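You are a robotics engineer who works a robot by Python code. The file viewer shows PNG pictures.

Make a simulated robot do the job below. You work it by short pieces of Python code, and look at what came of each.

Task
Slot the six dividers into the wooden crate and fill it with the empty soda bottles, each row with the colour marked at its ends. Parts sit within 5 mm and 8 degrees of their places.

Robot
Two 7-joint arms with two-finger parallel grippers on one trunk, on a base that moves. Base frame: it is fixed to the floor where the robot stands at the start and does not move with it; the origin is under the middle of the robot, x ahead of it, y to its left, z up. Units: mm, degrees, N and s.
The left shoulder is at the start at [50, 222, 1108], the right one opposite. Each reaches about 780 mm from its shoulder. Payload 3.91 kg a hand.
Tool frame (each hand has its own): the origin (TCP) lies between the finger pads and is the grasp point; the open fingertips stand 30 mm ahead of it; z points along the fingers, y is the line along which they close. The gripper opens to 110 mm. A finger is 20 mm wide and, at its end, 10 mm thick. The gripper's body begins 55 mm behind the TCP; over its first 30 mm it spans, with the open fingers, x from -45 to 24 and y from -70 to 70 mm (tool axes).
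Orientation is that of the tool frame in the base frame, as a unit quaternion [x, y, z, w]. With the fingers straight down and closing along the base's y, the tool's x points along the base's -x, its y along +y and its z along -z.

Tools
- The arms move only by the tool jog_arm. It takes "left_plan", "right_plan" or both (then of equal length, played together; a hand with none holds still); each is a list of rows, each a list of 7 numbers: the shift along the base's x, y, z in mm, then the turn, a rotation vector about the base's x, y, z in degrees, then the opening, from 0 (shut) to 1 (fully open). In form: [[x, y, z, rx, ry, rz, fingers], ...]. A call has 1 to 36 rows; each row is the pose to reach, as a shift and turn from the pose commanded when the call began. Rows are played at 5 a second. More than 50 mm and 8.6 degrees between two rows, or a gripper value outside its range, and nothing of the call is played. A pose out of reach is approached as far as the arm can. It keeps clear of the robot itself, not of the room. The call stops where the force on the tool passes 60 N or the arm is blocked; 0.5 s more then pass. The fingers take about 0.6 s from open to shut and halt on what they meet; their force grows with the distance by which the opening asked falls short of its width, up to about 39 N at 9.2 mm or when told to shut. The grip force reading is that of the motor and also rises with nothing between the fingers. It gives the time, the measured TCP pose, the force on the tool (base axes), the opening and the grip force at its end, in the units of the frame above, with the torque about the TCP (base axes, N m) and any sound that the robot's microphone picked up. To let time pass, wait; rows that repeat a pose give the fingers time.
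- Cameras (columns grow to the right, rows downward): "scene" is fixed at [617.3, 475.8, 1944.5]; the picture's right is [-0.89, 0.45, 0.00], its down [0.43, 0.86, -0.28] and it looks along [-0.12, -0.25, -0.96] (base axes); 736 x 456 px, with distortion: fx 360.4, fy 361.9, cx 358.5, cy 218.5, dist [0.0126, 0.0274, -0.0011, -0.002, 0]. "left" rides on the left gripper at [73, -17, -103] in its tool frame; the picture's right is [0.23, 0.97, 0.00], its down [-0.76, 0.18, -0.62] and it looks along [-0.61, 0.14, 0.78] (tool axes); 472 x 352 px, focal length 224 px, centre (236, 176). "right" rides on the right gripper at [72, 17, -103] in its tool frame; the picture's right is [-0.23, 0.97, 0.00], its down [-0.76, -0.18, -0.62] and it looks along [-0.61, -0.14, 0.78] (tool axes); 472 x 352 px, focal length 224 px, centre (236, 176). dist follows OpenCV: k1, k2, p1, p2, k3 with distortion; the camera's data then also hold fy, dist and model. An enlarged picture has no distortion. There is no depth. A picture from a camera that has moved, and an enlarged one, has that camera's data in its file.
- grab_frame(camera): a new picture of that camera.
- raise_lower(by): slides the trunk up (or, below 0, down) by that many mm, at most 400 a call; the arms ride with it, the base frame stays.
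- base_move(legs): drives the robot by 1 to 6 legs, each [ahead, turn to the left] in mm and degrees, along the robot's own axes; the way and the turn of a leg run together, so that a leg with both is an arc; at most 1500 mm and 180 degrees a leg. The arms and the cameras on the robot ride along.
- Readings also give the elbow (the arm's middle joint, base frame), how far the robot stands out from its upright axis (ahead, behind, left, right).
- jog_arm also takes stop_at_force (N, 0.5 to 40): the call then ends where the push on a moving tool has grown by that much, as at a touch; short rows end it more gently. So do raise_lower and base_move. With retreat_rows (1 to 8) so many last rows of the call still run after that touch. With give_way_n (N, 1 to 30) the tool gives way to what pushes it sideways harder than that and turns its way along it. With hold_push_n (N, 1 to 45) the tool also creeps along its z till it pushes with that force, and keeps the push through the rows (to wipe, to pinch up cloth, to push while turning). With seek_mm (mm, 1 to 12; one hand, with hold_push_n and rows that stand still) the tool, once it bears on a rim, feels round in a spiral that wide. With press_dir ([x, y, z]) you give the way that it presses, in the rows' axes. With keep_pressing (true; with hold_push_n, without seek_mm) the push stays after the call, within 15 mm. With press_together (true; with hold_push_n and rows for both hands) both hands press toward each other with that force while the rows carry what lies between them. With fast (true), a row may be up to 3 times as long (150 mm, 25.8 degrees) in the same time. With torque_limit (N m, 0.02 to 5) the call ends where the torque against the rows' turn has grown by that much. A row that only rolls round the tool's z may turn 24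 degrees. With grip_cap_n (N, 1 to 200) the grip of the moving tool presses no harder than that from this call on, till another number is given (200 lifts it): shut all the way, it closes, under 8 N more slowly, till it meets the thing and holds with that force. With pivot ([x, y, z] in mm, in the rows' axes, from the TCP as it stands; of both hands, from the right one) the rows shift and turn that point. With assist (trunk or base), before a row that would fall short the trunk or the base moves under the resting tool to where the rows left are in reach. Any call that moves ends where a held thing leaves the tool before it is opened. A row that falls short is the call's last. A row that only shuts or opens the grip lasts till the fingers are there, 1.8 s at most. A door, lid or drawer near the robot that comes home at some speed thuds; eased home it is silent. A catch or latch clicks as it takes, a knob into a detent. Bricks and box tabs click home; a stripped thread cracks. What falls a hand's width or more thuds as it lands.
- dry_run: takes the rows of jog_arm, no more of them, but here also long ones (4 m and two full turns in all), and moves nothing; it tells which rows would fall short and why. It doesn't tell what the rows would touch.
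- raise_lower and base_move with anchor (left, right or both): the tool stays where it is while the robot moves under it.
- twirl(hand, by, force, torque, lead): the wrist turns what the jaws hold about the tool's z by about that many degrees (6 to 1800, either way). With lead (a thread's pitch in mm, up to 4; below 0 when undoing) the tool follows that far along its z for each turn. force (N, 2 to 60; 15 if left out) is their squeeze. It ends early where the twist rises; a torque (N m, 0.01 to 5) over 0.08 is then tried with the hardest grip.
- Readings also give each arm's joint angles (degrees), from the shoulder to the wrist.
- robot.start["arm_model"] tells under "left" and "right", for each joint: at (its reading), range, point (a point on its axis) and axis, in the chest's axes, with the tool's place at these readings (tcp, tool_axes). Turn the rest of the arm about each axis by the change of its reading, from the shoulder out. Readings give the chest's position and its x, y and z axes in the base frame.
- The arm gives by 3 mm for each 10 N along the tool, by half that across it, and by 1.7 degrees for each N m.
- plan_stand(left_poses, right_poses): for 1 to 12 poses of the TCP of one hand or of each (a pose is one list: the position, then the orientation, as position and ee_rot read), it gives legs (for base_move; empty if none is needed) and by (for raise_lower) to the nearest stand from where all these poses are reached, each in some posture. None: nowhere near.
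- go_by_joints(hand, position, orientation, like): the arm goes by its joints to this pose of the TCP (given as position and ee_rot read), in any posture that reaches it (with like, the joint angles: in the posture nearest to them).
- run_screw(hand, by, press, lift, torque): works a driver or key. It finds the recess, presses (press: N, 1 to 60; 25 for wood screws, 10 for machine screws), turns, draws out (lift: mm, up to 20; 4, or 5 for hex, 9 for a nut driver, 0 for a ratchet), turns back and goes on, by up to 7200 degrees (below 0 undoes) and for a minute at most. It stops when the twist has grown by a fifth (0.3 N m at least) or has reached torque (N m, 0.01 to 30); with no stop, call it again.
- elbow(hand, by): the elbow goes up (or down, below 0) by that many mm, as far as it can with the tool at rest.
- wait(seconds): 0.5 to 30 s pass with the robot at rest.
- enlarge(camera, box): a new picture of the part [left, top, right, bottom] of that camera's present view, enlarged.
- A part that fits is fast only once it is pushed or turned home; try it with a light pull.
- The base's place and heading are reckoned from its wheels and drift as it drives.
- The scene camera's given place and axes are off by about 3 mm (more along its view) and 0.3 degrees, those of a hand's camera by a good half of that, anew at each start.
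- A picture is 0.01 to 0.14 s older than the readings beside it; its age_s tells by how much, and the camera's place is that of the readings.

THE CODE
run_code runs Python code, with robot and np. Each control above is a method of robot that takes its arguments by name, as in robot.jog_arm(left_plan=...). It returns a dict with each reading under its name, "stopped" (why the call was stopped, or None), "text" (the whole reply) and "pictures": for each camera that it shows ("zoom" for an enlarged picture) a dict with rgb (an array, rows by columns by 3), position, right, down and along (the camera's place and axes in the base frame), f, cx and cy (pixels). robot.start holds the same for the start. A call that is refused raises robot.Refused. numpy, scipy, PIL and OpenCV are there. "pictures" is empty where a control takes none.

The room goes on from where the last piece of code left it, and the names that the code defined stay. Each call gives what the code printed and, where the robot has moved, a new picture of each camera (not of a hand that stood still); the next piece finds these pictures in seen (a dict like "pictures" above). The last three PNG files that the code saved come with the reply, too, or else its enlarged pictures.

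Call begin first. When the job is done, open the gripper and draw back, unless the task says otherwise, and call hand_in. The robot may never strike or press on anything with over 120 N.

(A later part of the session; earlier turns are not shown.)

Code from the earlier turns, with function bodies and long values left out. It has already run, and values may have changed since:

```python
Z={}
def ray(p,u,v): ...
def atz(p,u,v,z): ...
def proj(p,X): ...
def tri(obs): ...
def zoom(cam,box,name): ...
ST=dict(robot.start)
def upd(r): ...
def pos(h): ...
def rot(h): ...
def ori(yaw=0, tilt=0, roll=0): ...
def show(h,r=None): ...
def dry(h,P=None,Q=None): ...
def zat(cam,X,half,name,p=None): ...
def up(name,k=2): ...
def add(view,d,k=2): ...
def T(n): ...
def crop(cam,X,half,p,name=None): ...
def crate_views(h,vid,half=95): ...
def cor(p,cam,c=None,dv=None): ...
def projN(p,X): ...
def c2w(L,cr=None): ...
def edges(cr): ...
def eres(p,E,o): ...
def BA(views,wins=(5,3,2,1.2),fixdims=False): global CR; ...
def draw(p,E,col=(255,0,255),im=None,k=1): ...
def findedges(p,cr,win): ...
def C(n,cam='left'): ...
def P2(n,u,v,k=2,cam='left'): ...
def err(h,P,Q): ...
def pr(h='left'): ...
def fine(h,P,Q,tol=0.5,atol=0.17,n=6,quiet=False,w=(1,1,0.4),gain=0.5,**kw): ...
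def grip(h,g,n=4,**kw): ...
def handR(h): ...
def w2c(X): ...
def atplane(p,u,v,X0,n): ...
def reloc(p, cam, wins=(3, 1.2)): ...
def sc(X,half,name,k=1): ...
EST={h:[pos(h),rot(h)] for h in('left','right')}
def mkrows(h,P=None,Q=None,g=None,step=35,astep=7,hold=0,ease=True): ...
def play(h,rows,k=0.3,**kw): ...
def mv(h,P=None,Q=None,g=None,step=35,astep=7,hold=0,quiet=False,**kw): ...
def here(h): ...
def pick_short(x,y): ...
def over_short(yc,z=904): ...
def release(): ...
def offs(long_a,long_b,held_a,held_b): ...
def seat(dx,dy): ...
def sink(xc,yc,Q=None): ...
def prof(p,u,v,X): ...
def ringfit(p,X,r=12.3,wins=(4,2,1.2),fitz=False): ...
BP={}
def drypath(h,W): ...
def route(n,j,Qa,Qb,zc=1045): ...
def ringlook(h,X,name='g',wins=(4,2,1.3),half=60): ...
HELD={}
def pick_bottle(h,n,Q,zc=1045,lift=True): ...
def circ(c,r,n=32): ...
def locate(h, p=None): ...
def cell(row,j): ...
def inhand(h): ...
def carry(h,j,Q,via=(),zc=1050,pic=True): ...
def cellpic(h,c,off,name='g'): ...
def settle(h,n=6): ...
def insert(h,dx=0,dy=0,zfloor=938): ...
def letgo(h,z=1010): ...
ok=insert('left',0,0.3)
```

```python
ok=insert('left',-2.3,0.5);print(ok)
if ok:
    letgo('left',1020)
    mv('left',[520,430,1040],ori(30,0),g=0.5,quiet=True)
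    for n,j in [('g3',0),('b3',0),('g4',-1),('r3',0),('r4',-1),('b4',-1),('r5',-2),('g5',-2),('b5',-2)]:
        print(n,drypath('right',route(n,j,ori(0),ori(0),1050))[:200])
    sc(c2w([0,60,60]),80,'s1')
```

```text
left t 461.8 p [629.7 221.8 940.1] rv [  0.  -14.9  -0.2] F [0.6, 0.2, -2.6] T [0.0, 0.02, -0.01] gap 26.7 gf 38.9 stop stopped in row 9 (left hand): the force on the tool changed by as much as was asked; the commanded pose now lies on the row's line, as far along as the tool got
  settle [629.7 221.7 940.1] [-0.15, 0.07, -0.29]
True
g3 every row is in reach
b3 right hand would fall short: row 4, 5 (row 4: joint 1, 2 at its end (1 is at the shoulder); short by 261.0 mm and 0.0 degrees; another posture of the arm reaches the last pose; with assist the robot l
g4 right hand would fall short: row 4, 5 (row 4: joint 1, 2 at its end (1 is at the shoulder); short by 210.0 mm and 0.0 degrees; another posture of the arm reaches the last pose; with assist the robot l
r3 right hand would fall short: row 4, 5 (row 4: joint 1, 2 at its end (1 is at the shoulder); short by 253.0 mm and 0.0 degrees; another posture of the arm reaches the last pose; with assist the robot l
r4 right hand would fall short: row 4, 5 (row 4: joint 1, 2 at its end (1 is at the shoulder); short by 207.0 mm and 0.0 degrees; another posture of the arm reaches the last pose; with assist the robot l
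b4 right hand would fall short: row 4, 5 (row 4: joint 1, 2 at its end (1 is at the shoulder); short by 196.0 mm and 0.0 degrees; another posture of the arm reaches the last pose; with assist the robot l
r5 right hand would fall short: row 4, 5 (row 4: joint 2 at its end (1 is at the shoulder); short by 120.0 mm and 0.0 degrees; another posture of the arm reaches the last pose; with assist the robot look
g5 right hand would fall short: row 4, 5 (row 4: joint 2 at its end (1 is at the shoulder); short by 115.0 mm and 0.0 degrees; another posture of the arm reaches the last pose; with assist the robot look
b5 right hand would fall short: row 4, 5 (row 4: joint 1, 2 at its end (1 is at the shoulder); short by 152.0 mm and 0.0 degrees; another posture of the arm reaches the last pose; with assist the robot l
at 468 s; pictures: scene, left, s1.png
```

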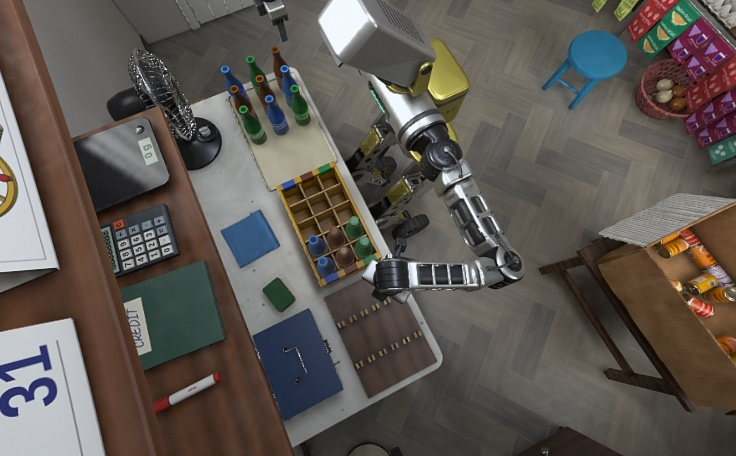

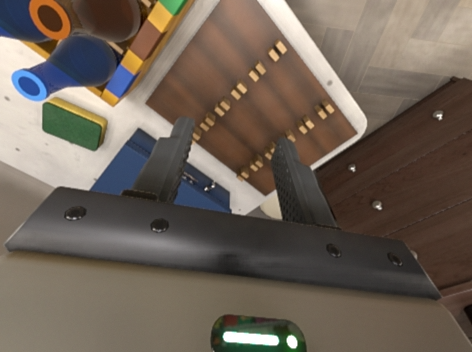

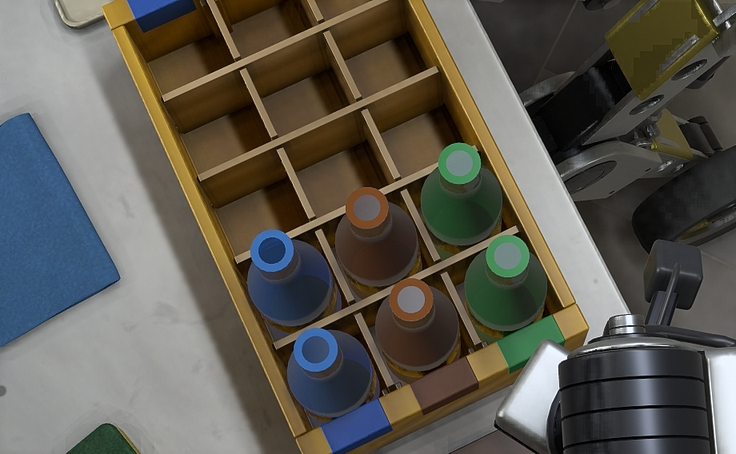

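```python
print(ST['right_joint angles'],ST['right_elbow'],ST['left_joint angles'],ST['left_elbow'],ST['chest position'],ST['trunk travel left (down, up)'])
```

```text
[38.6, 115.3, -15.0, 126.7, -58.0, 98.0, -152.7] [191.7, -490.8, 1209.9] [94.9, 90.4, -69.2, 111.9, -79.9, 113.5, -126.0] [271.0, 518.3, 1110.4] [203.5, -1.4, 1101.2] [-344.0, 138.0]
at 468 s; pictures: none, as the robot has not moved
```

```python
r=upd(robot.go_by_joints(hand='right',position=[550,-200,1075],orientation=[0,1,0,0],like=[115,48,-90,115,-63,100,-110]))
EST['right']=[pos('right'),rot('right')];show('right');print(ST['right_joint angles'],ST['right_elbow'])
for n,j in [('g3',0),('b3',0),('g4',-1),('r3',0),('r4',-1),('b4',-1),('r5',-2),('g5',-2),('b5',-2)]:
    print(n,drypath('right',route(n,j,ori(0),ori(0),1050))[:200])
```

```text
right t 471.0 p [ 549.7 -198.8 1074.5] rv [0.1 0.1 0.1] F [0.8, -0.4, -0.1] T [-0.02, -0.02, 0.03] gap 55.2 gf 0.0 stop None
[123.5, 53.0, -95.6, 117.0, -62.1, 99.4, -114.8] [414.1, -448.8, 1207.0]
g3 every row is in reach
b3 every row is in reach
g4 every row is in reach
r3 every row is in reach
r4 every row is in reach
b4 every row is in reach
r5 every row is in reach
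g5 every row is in reach
b5 every row is in reach
at 471 s; pictures: scene, right
```

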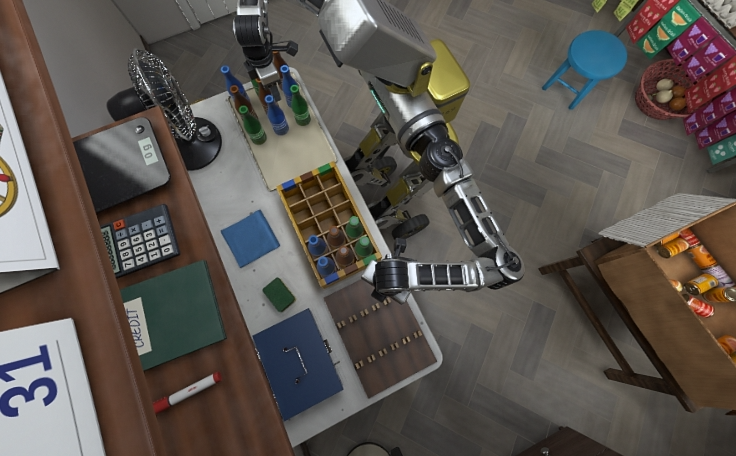

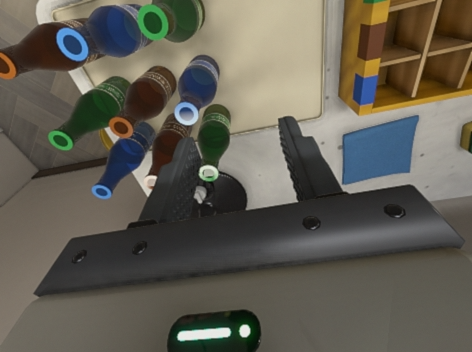

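```python
def fetch(n,j,h='right'):
    b=BP[n];c=cell(n[0],j)
    pick_bottle(h,n,ori(0),zc=1050)
    via=[(b[0],b[1]+85),(c[0]-2,-60)]
    carry(h,j,ori(0),via=via)
    print(ST[h+'_joint angles'])
fetch('g3',0)
```

```text
g3 ring [ 476.1 -259.7  932.5] 13.5 40 rel [ -2.1   2.6 -48. ]
  before closing rel [-0.2 -1.1 -1.5] 13.5 32
right t 477.9 p [ 475.2 -258.8  933.5] rv [-0.1 -0.5 -0.2] F [1.2, -1.2, -0.8] T [-0.01, -0.09, -0.02] gap 26.2 gf 38.3 stop None
right t 479.2 p [ 475.1 -259.9  945.4] rv [-0.1 -0.2 -0.2] F [-0.6, 0.1, 0.1] T [0.02, -0.04, -0.01] gap 26.1 gf 39.0 stop None
right t 480.8 p [ 475.6 -259.8 1050.1] rv [-0.1 -0.3 -0.1] F [0.1, 0.2, 1.3] T [-0.02, -0.02, -0.02] gap 0.0 gf 29.6 stop None
  in hand [0. 0. 0.] None
right t 481.8 p [ 475.7 -259.8 1049.9] rv [-0.1 -0.2 -0.1] F [0.1, -0.3, 0.1] T [-0.01, 0.02, 0.0] gap 0.0 gf 29.3 stop stopped in row 2 (right hand): the held thing left the tool; the commanded pose is now the measured one
right t 487.8 p [ 501.7  158.5 1028.3] rv [0.1 0.2 0. ] F [0.8, 0.4, -0.3] T [0.04, 0.01, 0.03] gap 0.0 gf 29.3 stop None
bottle-cell [0.2 0. ]
[119.6, -14.6, -94.0, 81.6, -59.7, 83.5, -86.7]
at 488 s; pictures: scene, right, g.png
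```

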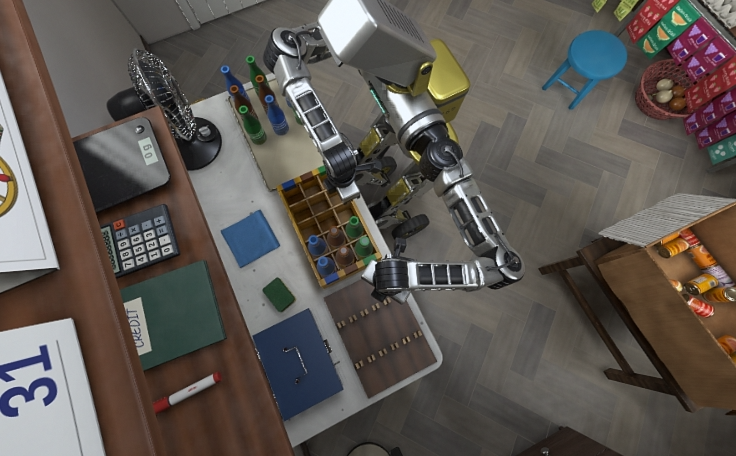

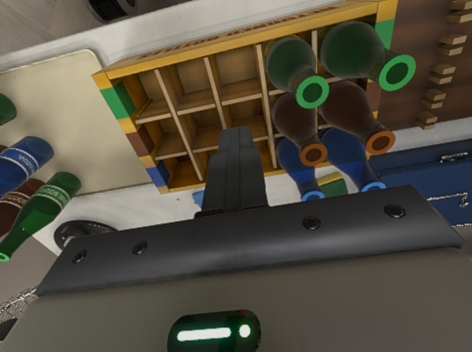

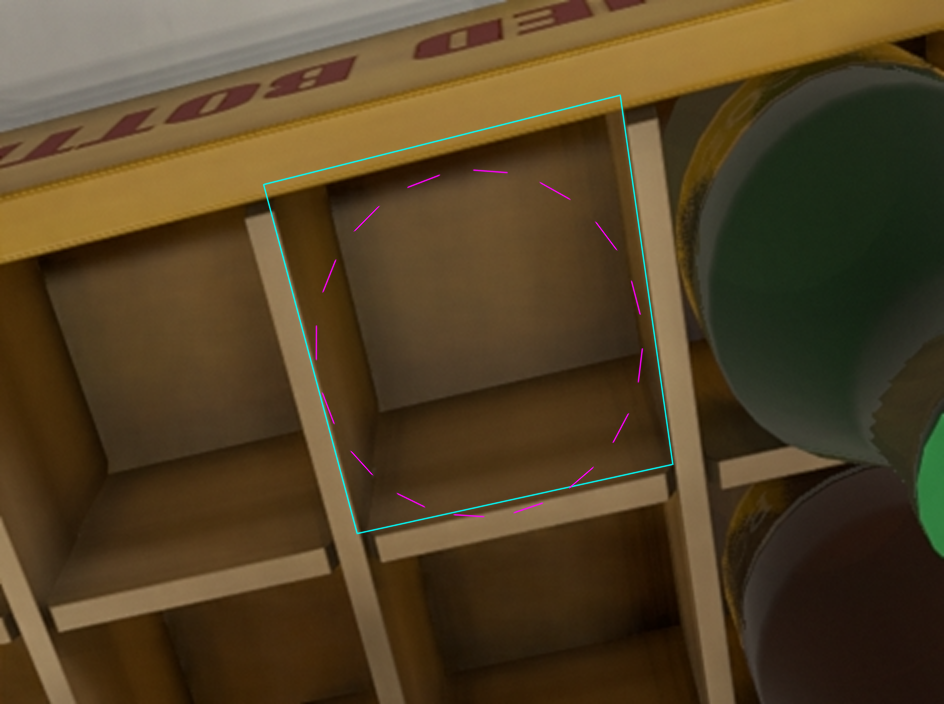

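```python
mv('right',[500,-20,1060],ori(0,-10),g=0.8,quiet=True)
mv('right',[520,-200,1060],ori(0,-15),g=0.8,hold=2)
Z['br']=robot.grab_frame(camera='right')['pictures']['right'];up('br',2)
zoom('scene',[205,40,345,200],'bot2')
```

```text
right t 491.7 p [ 518.3 -200.1 1060.4] rv [ 0.  14.8  0.1] F [-0.2, 0.7, 0.8] T [0.02, -0.01, -0.01] gap 87.9 gf 0.0 stop None
at 492 s; pictures: scene, right, br.png, bot2.png
```

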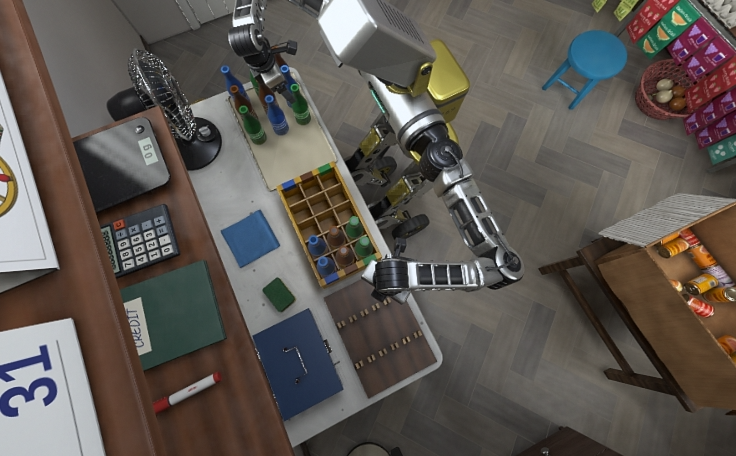

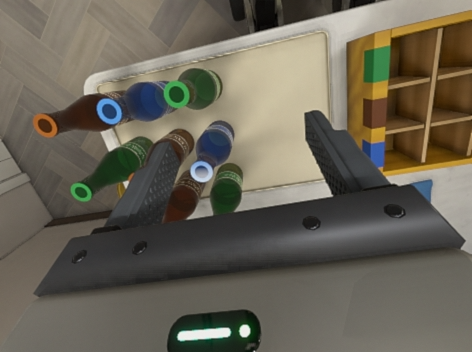

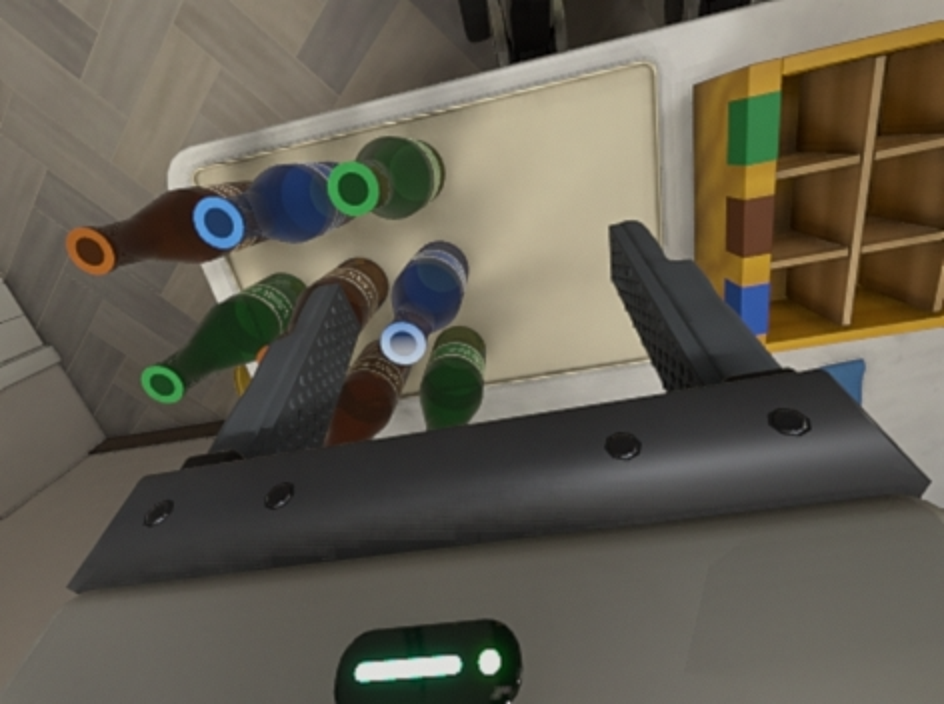

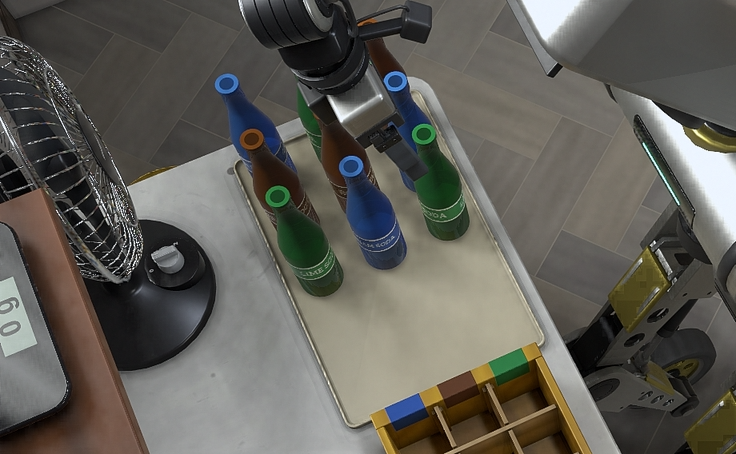

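```python
mv('right',[470,-150,960],ori(-25,10),g=0.0,step=25,hold=3)
p=robot.grab_frame(camera='right')['pictures']['right']
crop('right',[477,-262,905],60,p,'neck');up('neck')
f=ringfit(C('neck','right'),[476,-262,932.5],13.5,(4,2,1.3));print(f)
```

```text
!! off by [ 3.3 -5.2  7.6] [0.6 2.1 1.8]
right t 493.3 p [ 473.3 -155.2  967.6] rv [ -1.8  -7.6 -23.1] F [0.3, 0.1, 0.4] T [-0.01, 0.0, -0.01] gap 0.0 gf 28.1 stop None
(array([ 476.2, -264.9,  932.5]), np.float64(13.662617619245035), 39)
at 493 s; pictures: scene, right, neck.png
```

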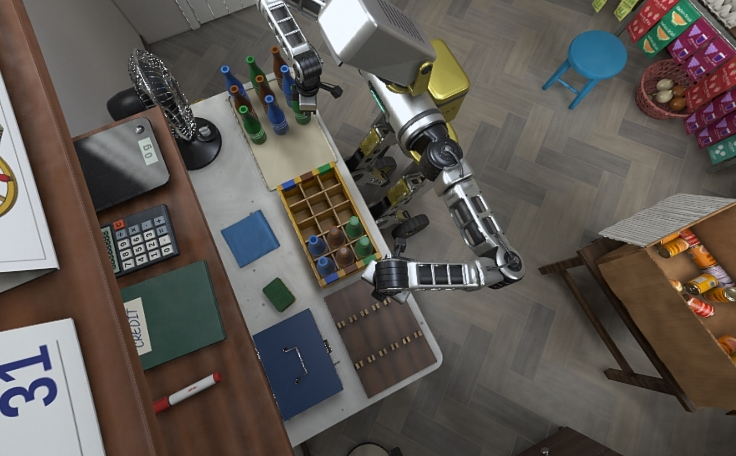

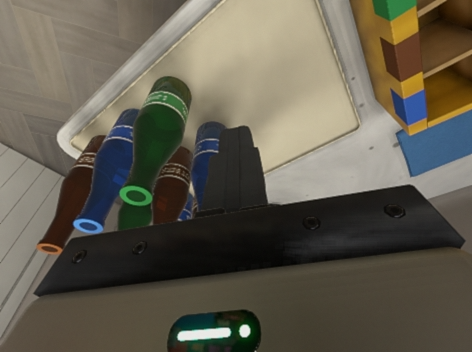

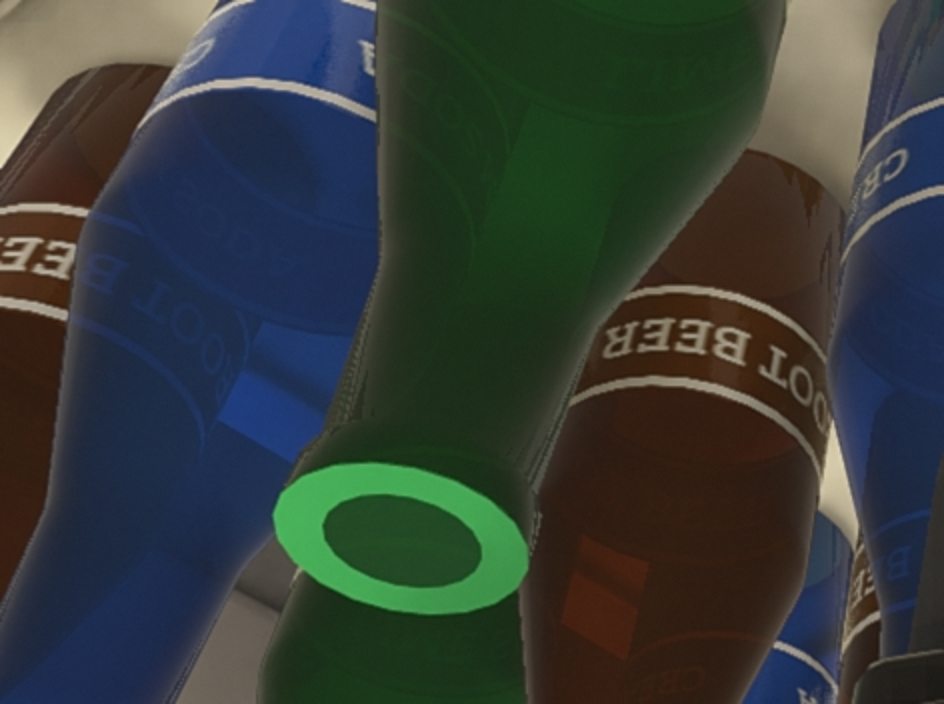

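```python
pn=C('neck','right');X=f[0]
print([prof(pn,u/2,v/2,X) for u,v in [(274,515),(290,475),(305,447),(325,428),(345,375),(365,320),(380,260),(379,190),(377,100)]])
print([prof(pn,u/2,v/2,X) for u,v in [(529,555),(538,510),(540,487),(560,430),(580,375),(603,325),(660,260),(750,145),(785,30)]])
print(ST['right_joint angles'],ST['right_elbow'])
```

```text
[(934.2, 13.4), (928.5, 13.5), (924.2, 13.2), (920.7, 12.1), (912.3, 12.3), (903.2, 12.7), (893.1, 13.8), (882.0, 17.2), (867.0, 21.9)]
[(930.3, 13.4), (923.6, 12.9), (920.2, 12.4), (910.8, 12.7), (901.2, 13.1), (891.7, 14.1), (877.5, 18.9), (850.0, 27.0), (820.2, 28.3)]
[116.4, 47.1, -101.7, 144.0, -79.9, 84.3, -62.5] [447.4, -429.8, 1196.0]
at 493 s; pictures: none, as the robot has not moved
```

```python
def weigh(h,t=0.6):
    r=upd(robot.wait(seconds=t));F=r.get(h+'_mean force') or r[h+'_contact_force'];return F[2]
def sounds():
    for l in ST['text'].split('\n'):
        if any(w in l.lower() for w in('sound','heard','thud','click','microph')): print('  SOUND',l)
def pick_bottle(h,n,Q,zc=1050,dz=-2.5,lift=True):
    b=BP[n].copy()
    mv(h,[b[0],b[1],b[2]+75],Q,g=0.5,step=35,quiet=True)
    mv(h,[b[0],b[1],b[2]+48],Q,step=14,hold=2,quiet=True)
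    f=ringlook(h,b)
    if f is None or f[2]<16 or abs(f[1]-13.5)>0.8 or np.linalg.norm(f[0]-b)>5: raise Exception(('ring',f))
    d=f[0]-pos(h);print(n,'ring',f[0],round(f[1],1),f[2],'rel',d)
    G=0.5*(here(h)+d)+0.5*b;G[2]=b[2]+dz
    mv(h,G,Q,step=10,stop_at_force=5,quiet=True)
    if ST['stopped']: raise Exception('touch')
    mv(h,G,Q,g=0.32,hold=2,quiet=True)
    f=ringlook(h,[*pos(h)[:2],b[2]],wins=(3,2,1.3))
    if f is not None and f[2]>=16:
        e=f[0]-pos(h);print('  before closing rel',e,round(f[1],1),f[2])
        if np.linalg.norm(e[:2])<3.5: G=here(h)+[0.6*e[0],0.6*e[1],0];mv(h,G,None,hold=1,quiet=True)
    mv(h,G,Q,g=0.0,hold=5)
    HELD[h]=dict(n=n,Q=Q,dz=dz)
    if not 20<ST[h+'_finger_gap']<30: raise Exception('gap')
    mv(h,G+[0,0,8],None,step=4,hold=1,quiet=True)
    w=weigh(h,0.8);show(h);print('  weight',w);sounds()
    if w>-2: raise Exception('no weight')
    if not lift: return
    mv(h,[G[0],G[1],zc],None,step=20,hold=1)
    if ST['stopped'] or ST[h+'_finger_gap']<20: raise Exception('lost')
BP['g3']=np.array([476.2,-263.5,932.5])
mv('right',[490,-170,1010],ori(0),quiet=True)
pick_bottle('right','g3',ori(0),lift=False)
for i in range(3):
    print(weigh('right',1.0),ST['right_finger_gap'],ringlook('right',pos('right')+[0,0,2.5],'g2',wins=(3,2,1.3)),pos('right'))
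```

```text
g3 ring [ 475.3 -262.9  932.5] 13.5 40 rel [ -1.   -0.2 -48.7]
  before closing rel [-1.4  0.4  2.8] 13.5 35
right t 502.2 p [ 475.1 -263.8  928.1] rv [ 0.  -0.2 -0.1] F [-0.4, 1.2, 0.6] T [0.09, -0.05, 0.01] gap 26.8 gf 38.9 stop None
right t 504.1 p [ 476.1 -263.2  937.6] rv [ 0.1  0.  -0.2] F [0.0, -0.5, -2.3] T [0.0, 0.01, -0.01] gap 26.8 gf 39.3 stop None
  weight -2.97
-3.11 26.8 (array([ 475.9, -263.4,  940.1]), np.float64(13.62201627567941), 28) [ 476.1 -263.2  937.6]
-2.94 26.8 (array([ 476. , -263.4,  940.1]), np.float64(13.625180985951625), 28) [ 476.1 -263.2  937.6]
-3.1 26.8 (array([ 475.9, -263.4,  940.1]), np.float64(13.610170386210234), 28) [ 476.1 -263.2  937.6]
at 507 s; pictures: scene, right, g.png, g2.png
```

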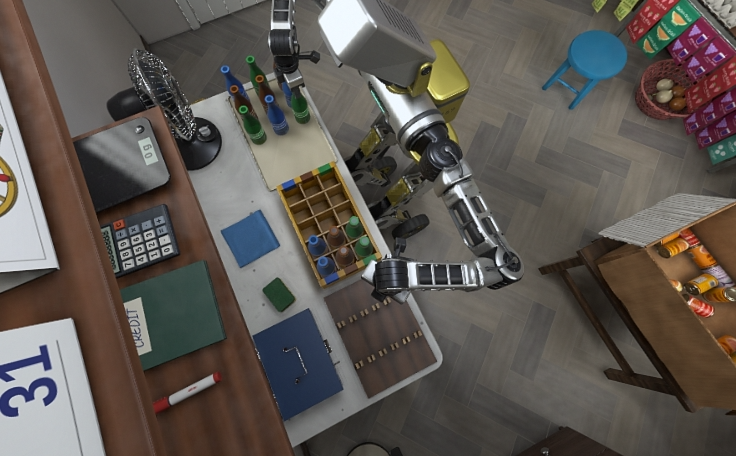

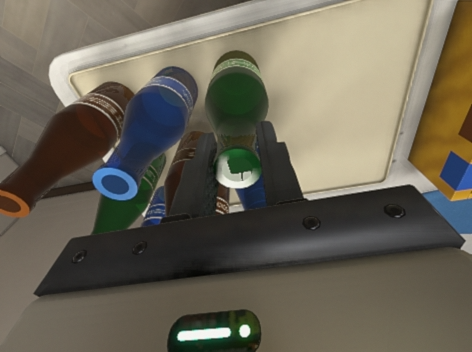

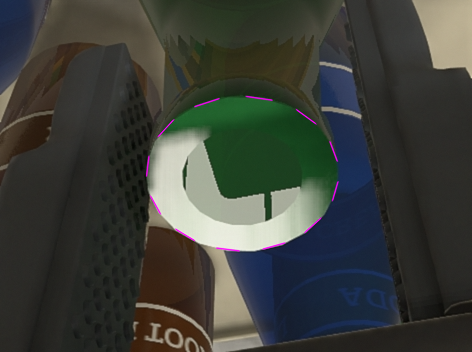

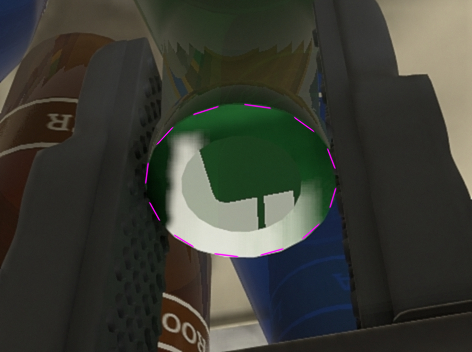

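```python
def chk(h):
    if ST['stopped'] or ST[h+'_finger_gap']<20: sounds();raise Exception(('lost/stopped',ST['stopped']))
def carry2(h,j,Q=None):
    Q=Q or ori(0);n=HELD[h]['n'];b=BP[n];dz=HELD[h]['dz'];c=cell(n[0],j)
    zl=b[2]+dz+16
    mv(h,[*here(h)[:2],zl],None,step=8,quiet=True);chk(h)
    x1=b[0]+(12 if b[0]<500 else 0)
    mv(h,[x1,b[1]+85,zl],None,step=22,quiet=True);chk(h)
    mv(h,[max(c[0],510),-85,zl],None,step=22,quiet=True);chk(h)
    mv(h,[c[0],-80,1045+dz],None,step=22,hold=1,quiet=True);chk(h)
    ol=inhand(h);off=Q.apply(ol)*0.7;off[2]=-dz
    mv(h,[c[0]-off[0],c[1]-off[1],1045+dz],Q,step=22,hold=1,quiet=True);chk(h)
    mv(h,[c[0]-off[0],c[1]-off[1],1028+dz],Q,step=9,hold=3);chk(h)
    cellpic(h,c,off);print(ST[h+'_joint angles'])
carry2('right',0)
```

```text
in hand [0.5 0.8 2.5] (np.float64(13.8), 19)
right t 516.9 p [ 501.2  159.1 1026.2] rv [-0.1 -0.1  0.2] F [-0.6, 1.1, -3.1] T [0.0, -0.03, 0.0] gap 26.8 gf 39.0 stop None
bottle-cell [0.1 0.6]
[116.5, -14.6, -91.5, 81.7, -63.4, 86.0, -85.6]
at 517 s; pictures: scene, right, g.png
```

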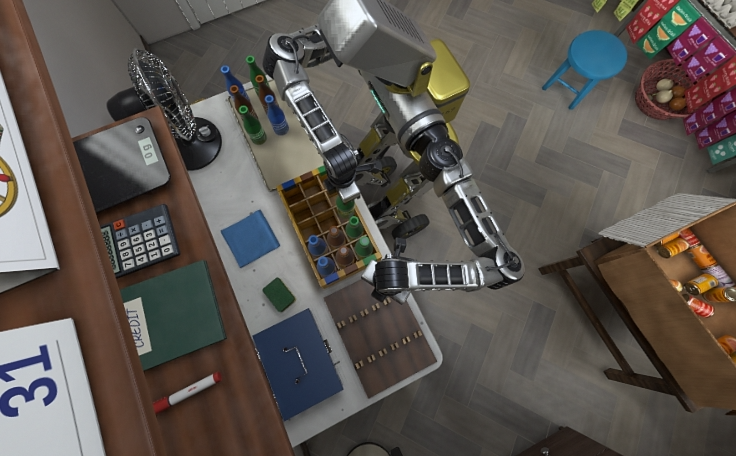

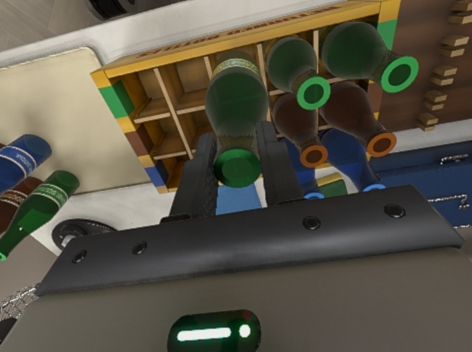

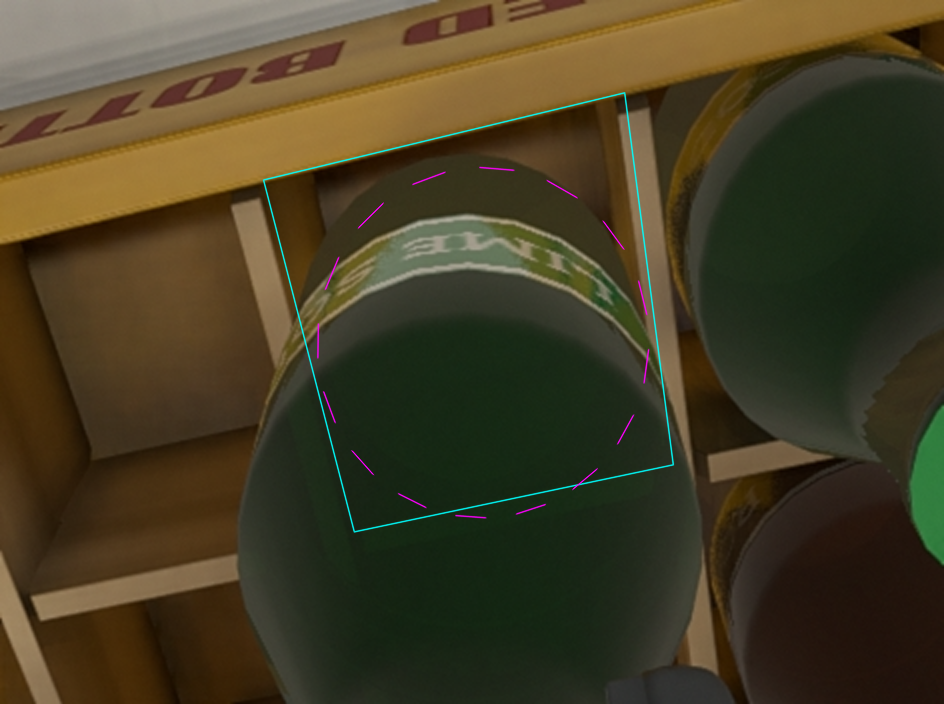

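```python
def nxt(dx,dy,n=None,j=None,h='right'):
    ok=insert(h,dx,dy);print('seated',ok);sounds()
    if not ok: return
    letgo(h,1012)
    if n is None: return
    mv(h,[560,-150,1015],ori(0),g=0.5,quiet=True)
    pick_bottle(h,n,ori(0),lift=False)
    carry2(h,j)
nxt(1.3,0.7,'b3',0)
```

```text
right t 524.5 p [502.1 159.5 935.1] rv [-0.1 -0.1  0.3] F [0.0, -0.3, -3.4] T [-0.02, -0.01, 0.04] gap 26.8 gf 38.5 stop stopped in row 8 (right hand): the force on the tool changed by as much as was asked; the commanded pose now lies on the row's line, as far along as the tool got
  settle [502.1 159.5 935.1] [-0.07, -0.26, -0.21]
seated True
b3 ring [ 565.6 -261.6  932.5] 13.5 40 rel [ -0.6   1.3 -49.1]
  before closing rel [1.1 0.6 2.2] 13.6 37
right t 538.7 p [ 566.7 -260.2  929.4] rv [-0.1 -0.1 -0.1] F [-0.5, -0.5, 0.5] T [0.1, 0.05, 0.01] gap 26.5 gf 39.4 stop None
right t 540.7 p [ 565.  -261.8  938. ] rv [-0.2 -0.2 -0.1] F [-0.2, 0.3, -2.6] T [-0.02, -0.03, -0.02] gap 26.5 gf 38.7 stop None
  weight -2.56
  in hand [ 0.6 -1.1  2.5] (np.float64(13.6), 32)
right t 550.3 p [ 631.4  158.5 1025.2] rv [ 0.1 -0.3  0.3] F [0.2, 0.1, -3.1] T [-0.04, 0.0, 0.01] gap 26.5 gf 39.1 stop None
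bottle-cell [0.2 1.8]
[108.8, -19.7, -93.5, 49.8, -70.3, 93.9, -110.9]
at 550 s; pictures: scene, right, g.png
```

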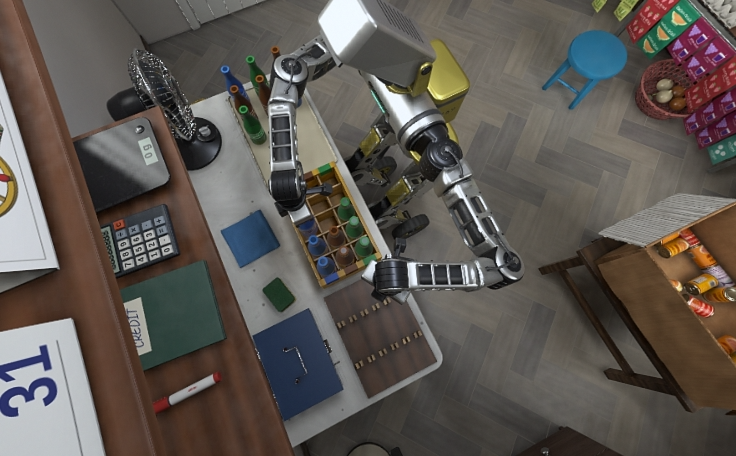

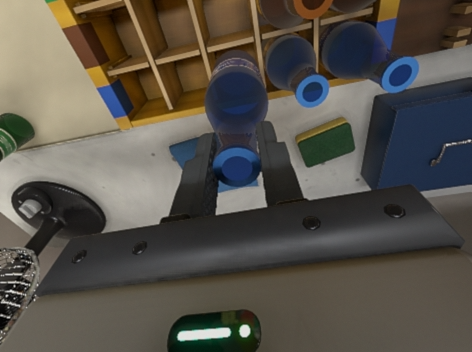

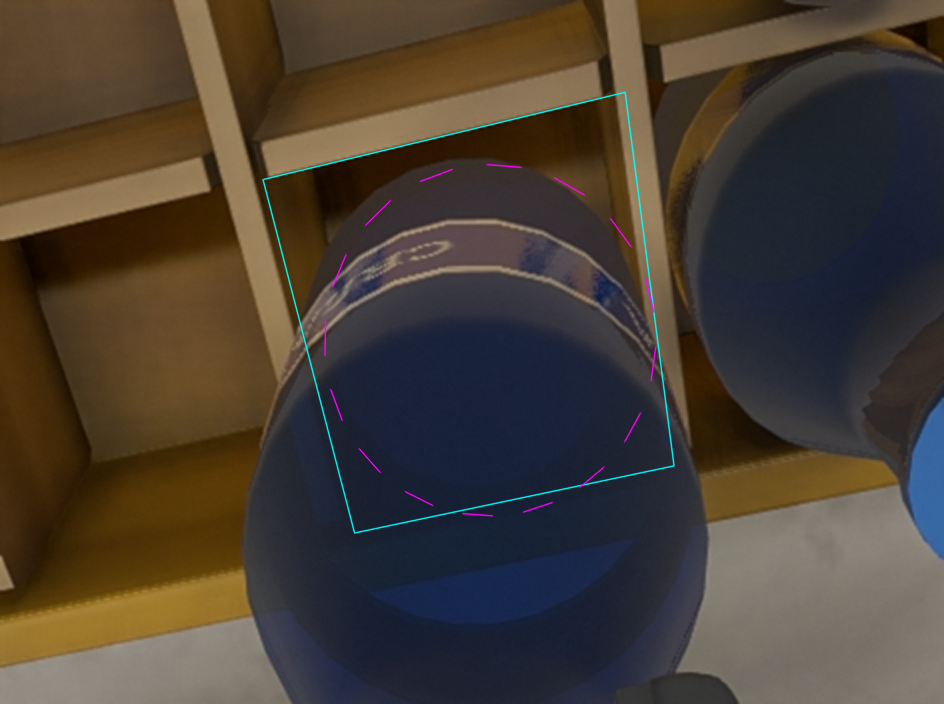

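```python
nxt(0.9,-0.6,'r3',0)
```

```text
right t 557.8 p [632.4 156.8 935.8] rv [-0.1 -0.1  0.3] F [-0.7, -0.4, -2.5] T [0.02, -0.01, 0.0] gap 26.5 gf 39.1 stop stopped in row 8 (right hand): the force on the tool changed by as much as was asked; the commanded pose now lies on the row's line, as far along as the tool got
  settle [632.6 156.7 935.8] [-0.01, 0.23, -0.07]
seated True
r3 ring [ 561.6 -341.7  932.5] 13.4 39 rel [ -3.2   2.8 -48. ]
  before closing rel [ 2.2 -2.   1.6] 13.5 39
right t 572.4 p [ 563.2 -342.5  931.4] rv [-0.1 -0.1 -0.1] F [0.0, 0.2, -0.3] T [0.02, 0.0, 0.02] gap 26.6 gf 39.2 stop None
right t 574.3 p [ 563.9 -341.9  938.1] rv [-0.1 -0.1 -0.1] F [0.0, 0.7, -3.1] T [0.0, 0.02, -0.03] gap 26.6 gf 39.3 stop None
  weight -2.79
  in hand [-1.6  1.9  2.5] (np.float64(13.5), 21)
right t 584.4 p [ 567.5  157.  1025.8] rv [-0.1  0.   0.2] F [-0.9, -0.2, -2.7] T [0.02, 0.02, -0.02] gap 26.6 gf 38.9 stop None
bottle-cell [-0.2 -0.6]
[110.7, -15.4, -90.6, 68.0, -69.2, 91.8, -96.7]
at 584 s; pictures: scene, right, g.png
```

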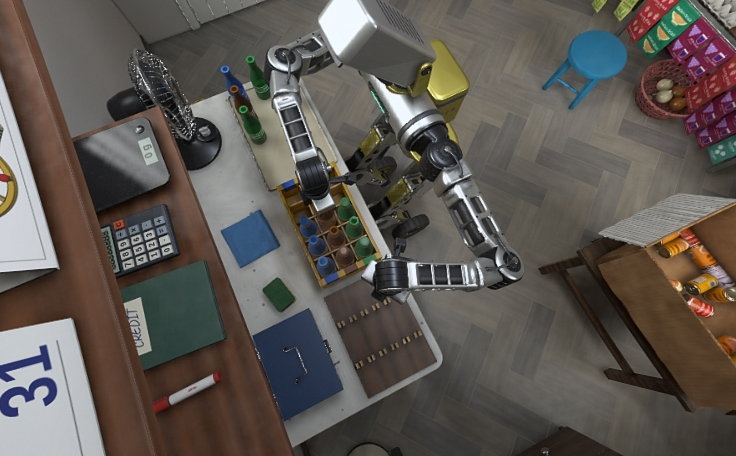

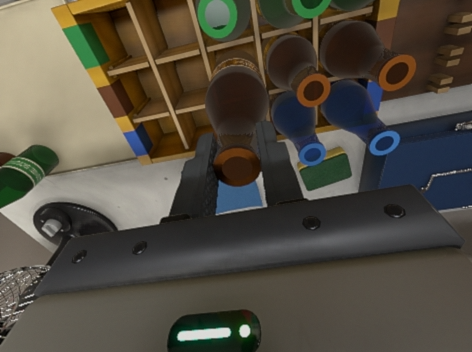

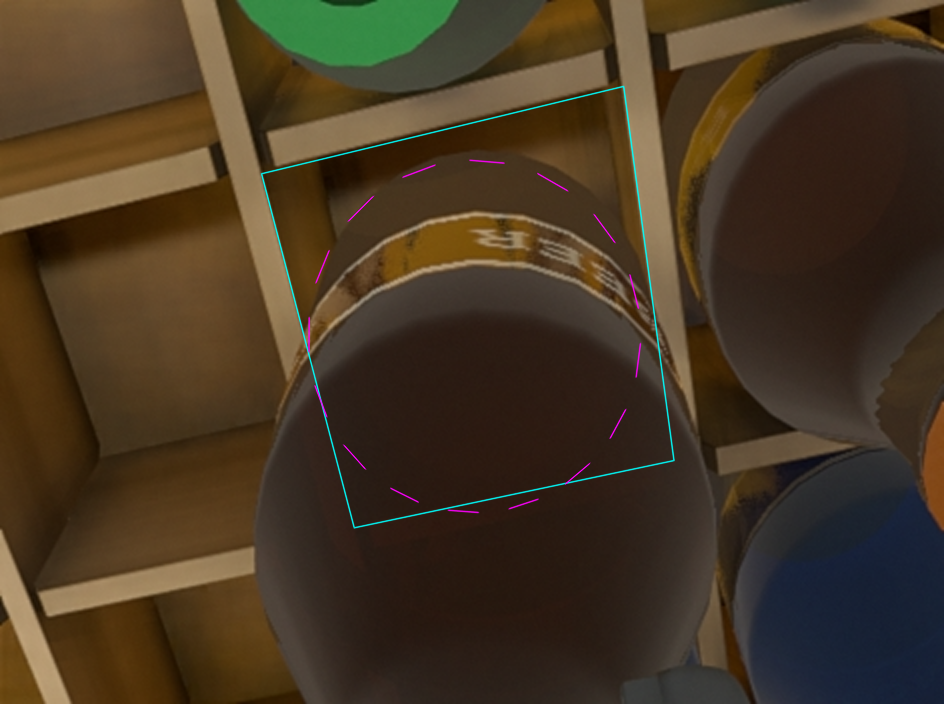

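```python
nxt(1.0,-1.2,'g4',-1)
```

```text
right t 591.9 p [568.6 156.4 936.9] rv [-0.1  0.   0.2] F [-0.4, -0.7, -2.1] T [0.01, -0.04, -0.02] gap 26.6 gf 38.9 stop stopped in row 8 (right hand): the force on the tool changed by as much as was asked; the commanded pose now lies on the row's line, as far along as the tool got
  settle [567.9 157.2 935.5] [0.79, -0.34, -0.48]
seated True
g4 ring [ 652.3 -262.7  932.5] 13.4 36 rel [ -1.5   1.  -49. ]
  before closing rel [0.6 0.4 2.4] 13.6 33
right t 606.0 p [ 653.2 -263.4  930.2] rv [-0.2  0.1  0.2] F [-0.1, -0.7, 0.7] T [0.03, -0.03, 0.02] gap 26.4 gf 38.6 stop None
right t 607.9 p [ 653.5 -264.1  936.5] rv [-0.2  0.1  0.2] F [1.2, 0.6, -2.1] T [0.01, 0.02, 0.01] gap 26.4 gf 38.8 stop None
  weight -2.83
  in hand [-0.8  0.5  2.5] (np.float64(13.2), 20)
right t 617.8 p [ 502.9   93.3 1025.7] rv [ 0.   0.  -0.2] F [-0.5, 0.7, -2.9] T [0.01, -0.01, 0.01] gap 26.4 gf 38.8 stop None
bottle-cell [ 1.7 -0.1]
[112.0, -2.0, -87.5, 96.7, -68.0, 89.1, -80.9]
at 618 s; pictures: scene, right, g.png
```

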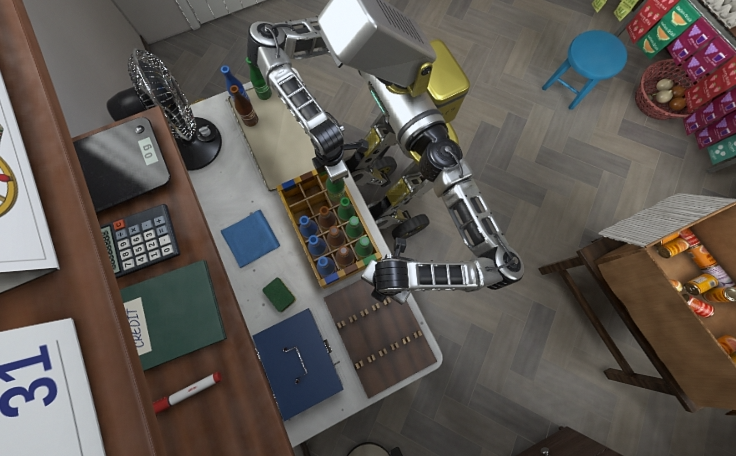

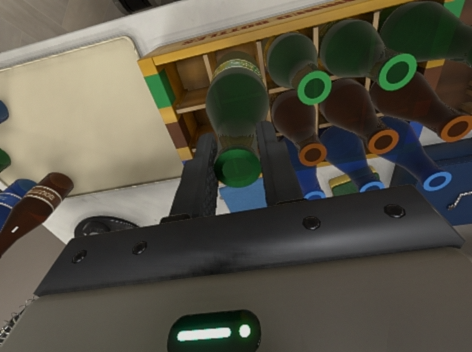

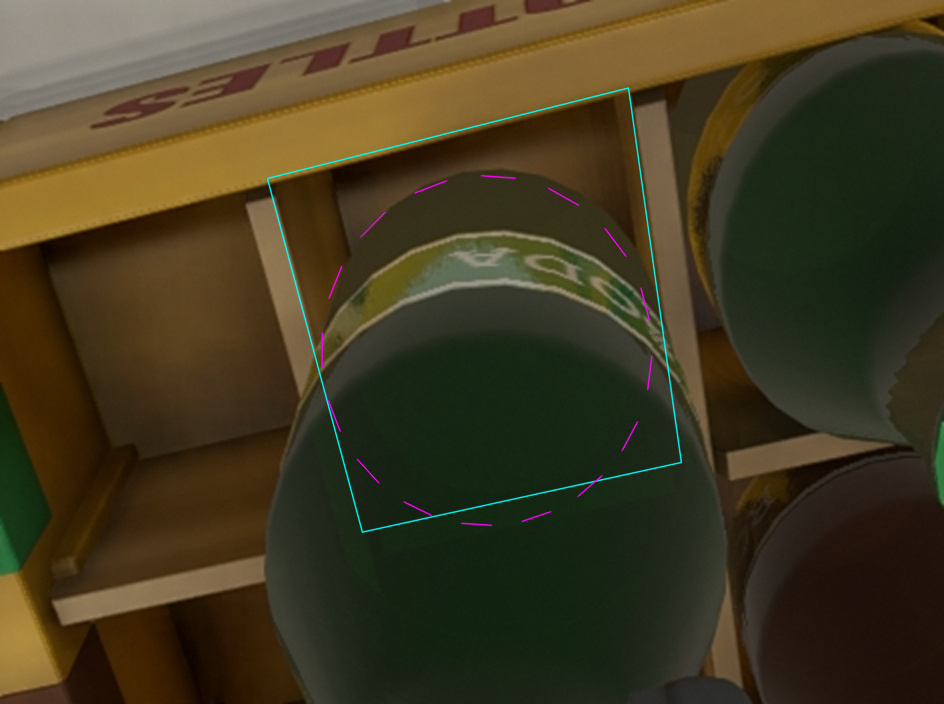

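```python
nxt(-0.8,-0.8,'r4',-1)
```

```text
right t 625.2 p [501.3  91.6 937.7] rv [-0.2 -0.2 -0.2] F [0.0, -0.1, -2.6] T [-0.02, 0.03, -0.01] gap 26.4 gf 39.2 stop stopped in row 8 (right hand): the force on the tool changed by as much as was asked; the commanded pose now lies on the row's line, as far along as the tool got
  settle [501.4  91.7 937.7] [0.35, 0.03, -0.6]
  settle [501.5  91.7 937.6] [0.74, 0.07, 2.59]
seated True
r4 ring [ 650.9 -345.   932.5] 13.5 40 rel [ -1.8   0.2 -48.1]
  before closing rel [ 1.4 -0.2  1.9] 13.5 36
right t 640.7 p [ 652.  -345.4  929.8] rv [-0.2  0.1 -0.2] F [-0.3, 0.7, 0.9] T [0.12, 0.11, 0.02] gap 26.4 gf 39.0 stop None
right t 642.7 p [ 652.7 -345.9  937.7] rv [-0.3 -0.1 -0.2] F [-0.1, 1.0, -2.9] T [-0.03, -0.01, 0.0] gap 26.4 gf 39.0 stop None
  weight -2.87
  in hand [ 0.3 -0.9  2.5] (np.float64(13.3), 22)
right t 652.4 p [ 565.4   91.5 1025.3] rv [0.1 0.3 0.1] F [-0.9, -0.3, -2.9] T [-0.01, 0.01, -0.04] gap 26.4 gf 39.5 stop None
bottle-cell [-0.1 -1. ]
[108.5, -1.9, -88.0, 84.8, -71.4, 92.9, -93.0]
at 652 s; pictures: scene, right, g.png
```

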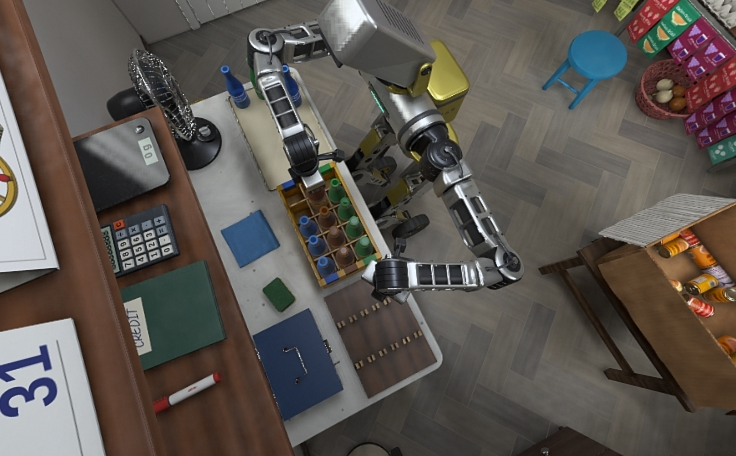

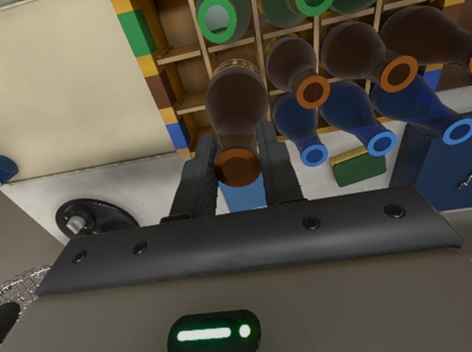

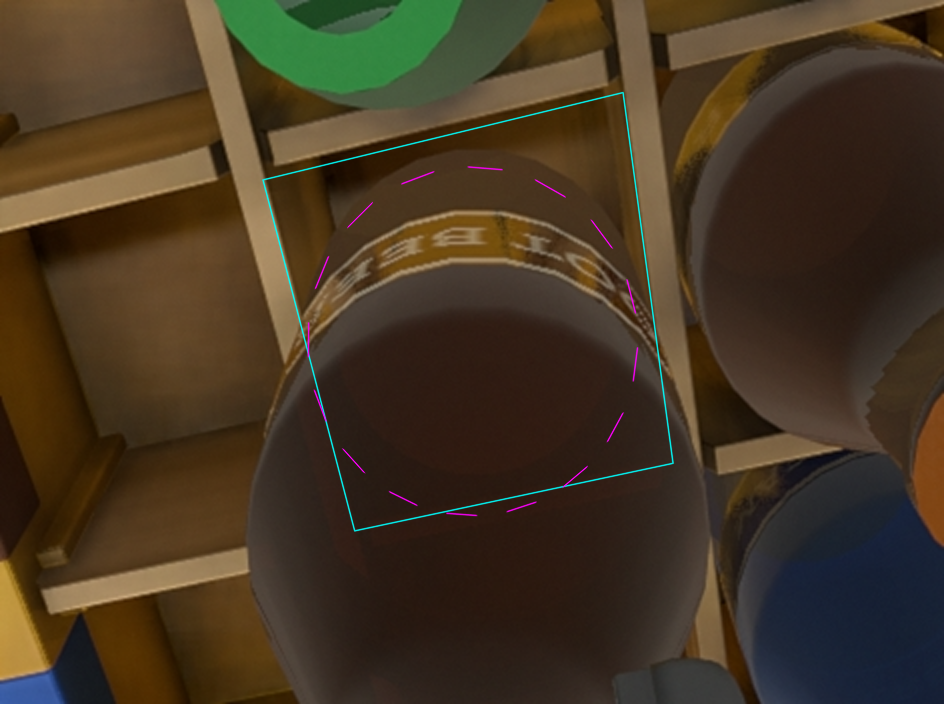

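```python
nxt(1.0,-0.1,'b4',-1)
```

```text
right t 659.9 p [566.7  92.  936.1] rv [0.  0.2 0.2] F [-0.1, 0.7, -2.3] T [-0.02, -0.02, 0.0] gap 26.4 gf 39.6 stop stopped in row 8 (right hand): the force on the tool changed by as much as was asked; the commanded pose now lies on the row's line, as far along as the tool got
  settle [566.7  92.  936.1] [-0.62, 0.21, -0.48]
seated True
b4 ring [ 475.8 -341.4  932.5] 13.4 40 rel [  0.2   0.9 -46.6]
  before closing rel [0.7 0.9 3.2] 13.5 30
right t 674.2 p [ 476.8 -343.   928.8] rv [-0.2 -0.1  0.1] F [-0.6, 0.0, -0.1] T [-0.05, -0.05, -0.01] gap 26.5 gf 39.3 stop None
right t 676.2 p [ 476.5 -342.1  938.5] rv [-0.1 -0.1  0.1] F [0.6, -0.7, -3.2] T [0.03, -0.02, -0.01] gap 26.5 gf 38.4 stop None
  weight -2.97
  in hand [-1.6 -0.6  2.5] (np.float64(13.3), 34)
right t 686.4 p [ 630.4   92.3 1025.2] rv [-0.1  0.   0.1] F [-0.4, -0.1, -2.3] T [-0.01, -0.02, -0.02] gap 26.5 gf 39.4 stop None
bottle-cell [-1.5  0.7]
[106.5, -4.9, -89.4, 69.1, -74.3, 95.0, -105.6]
at 686 s; pictures: scene, right, g.png
```

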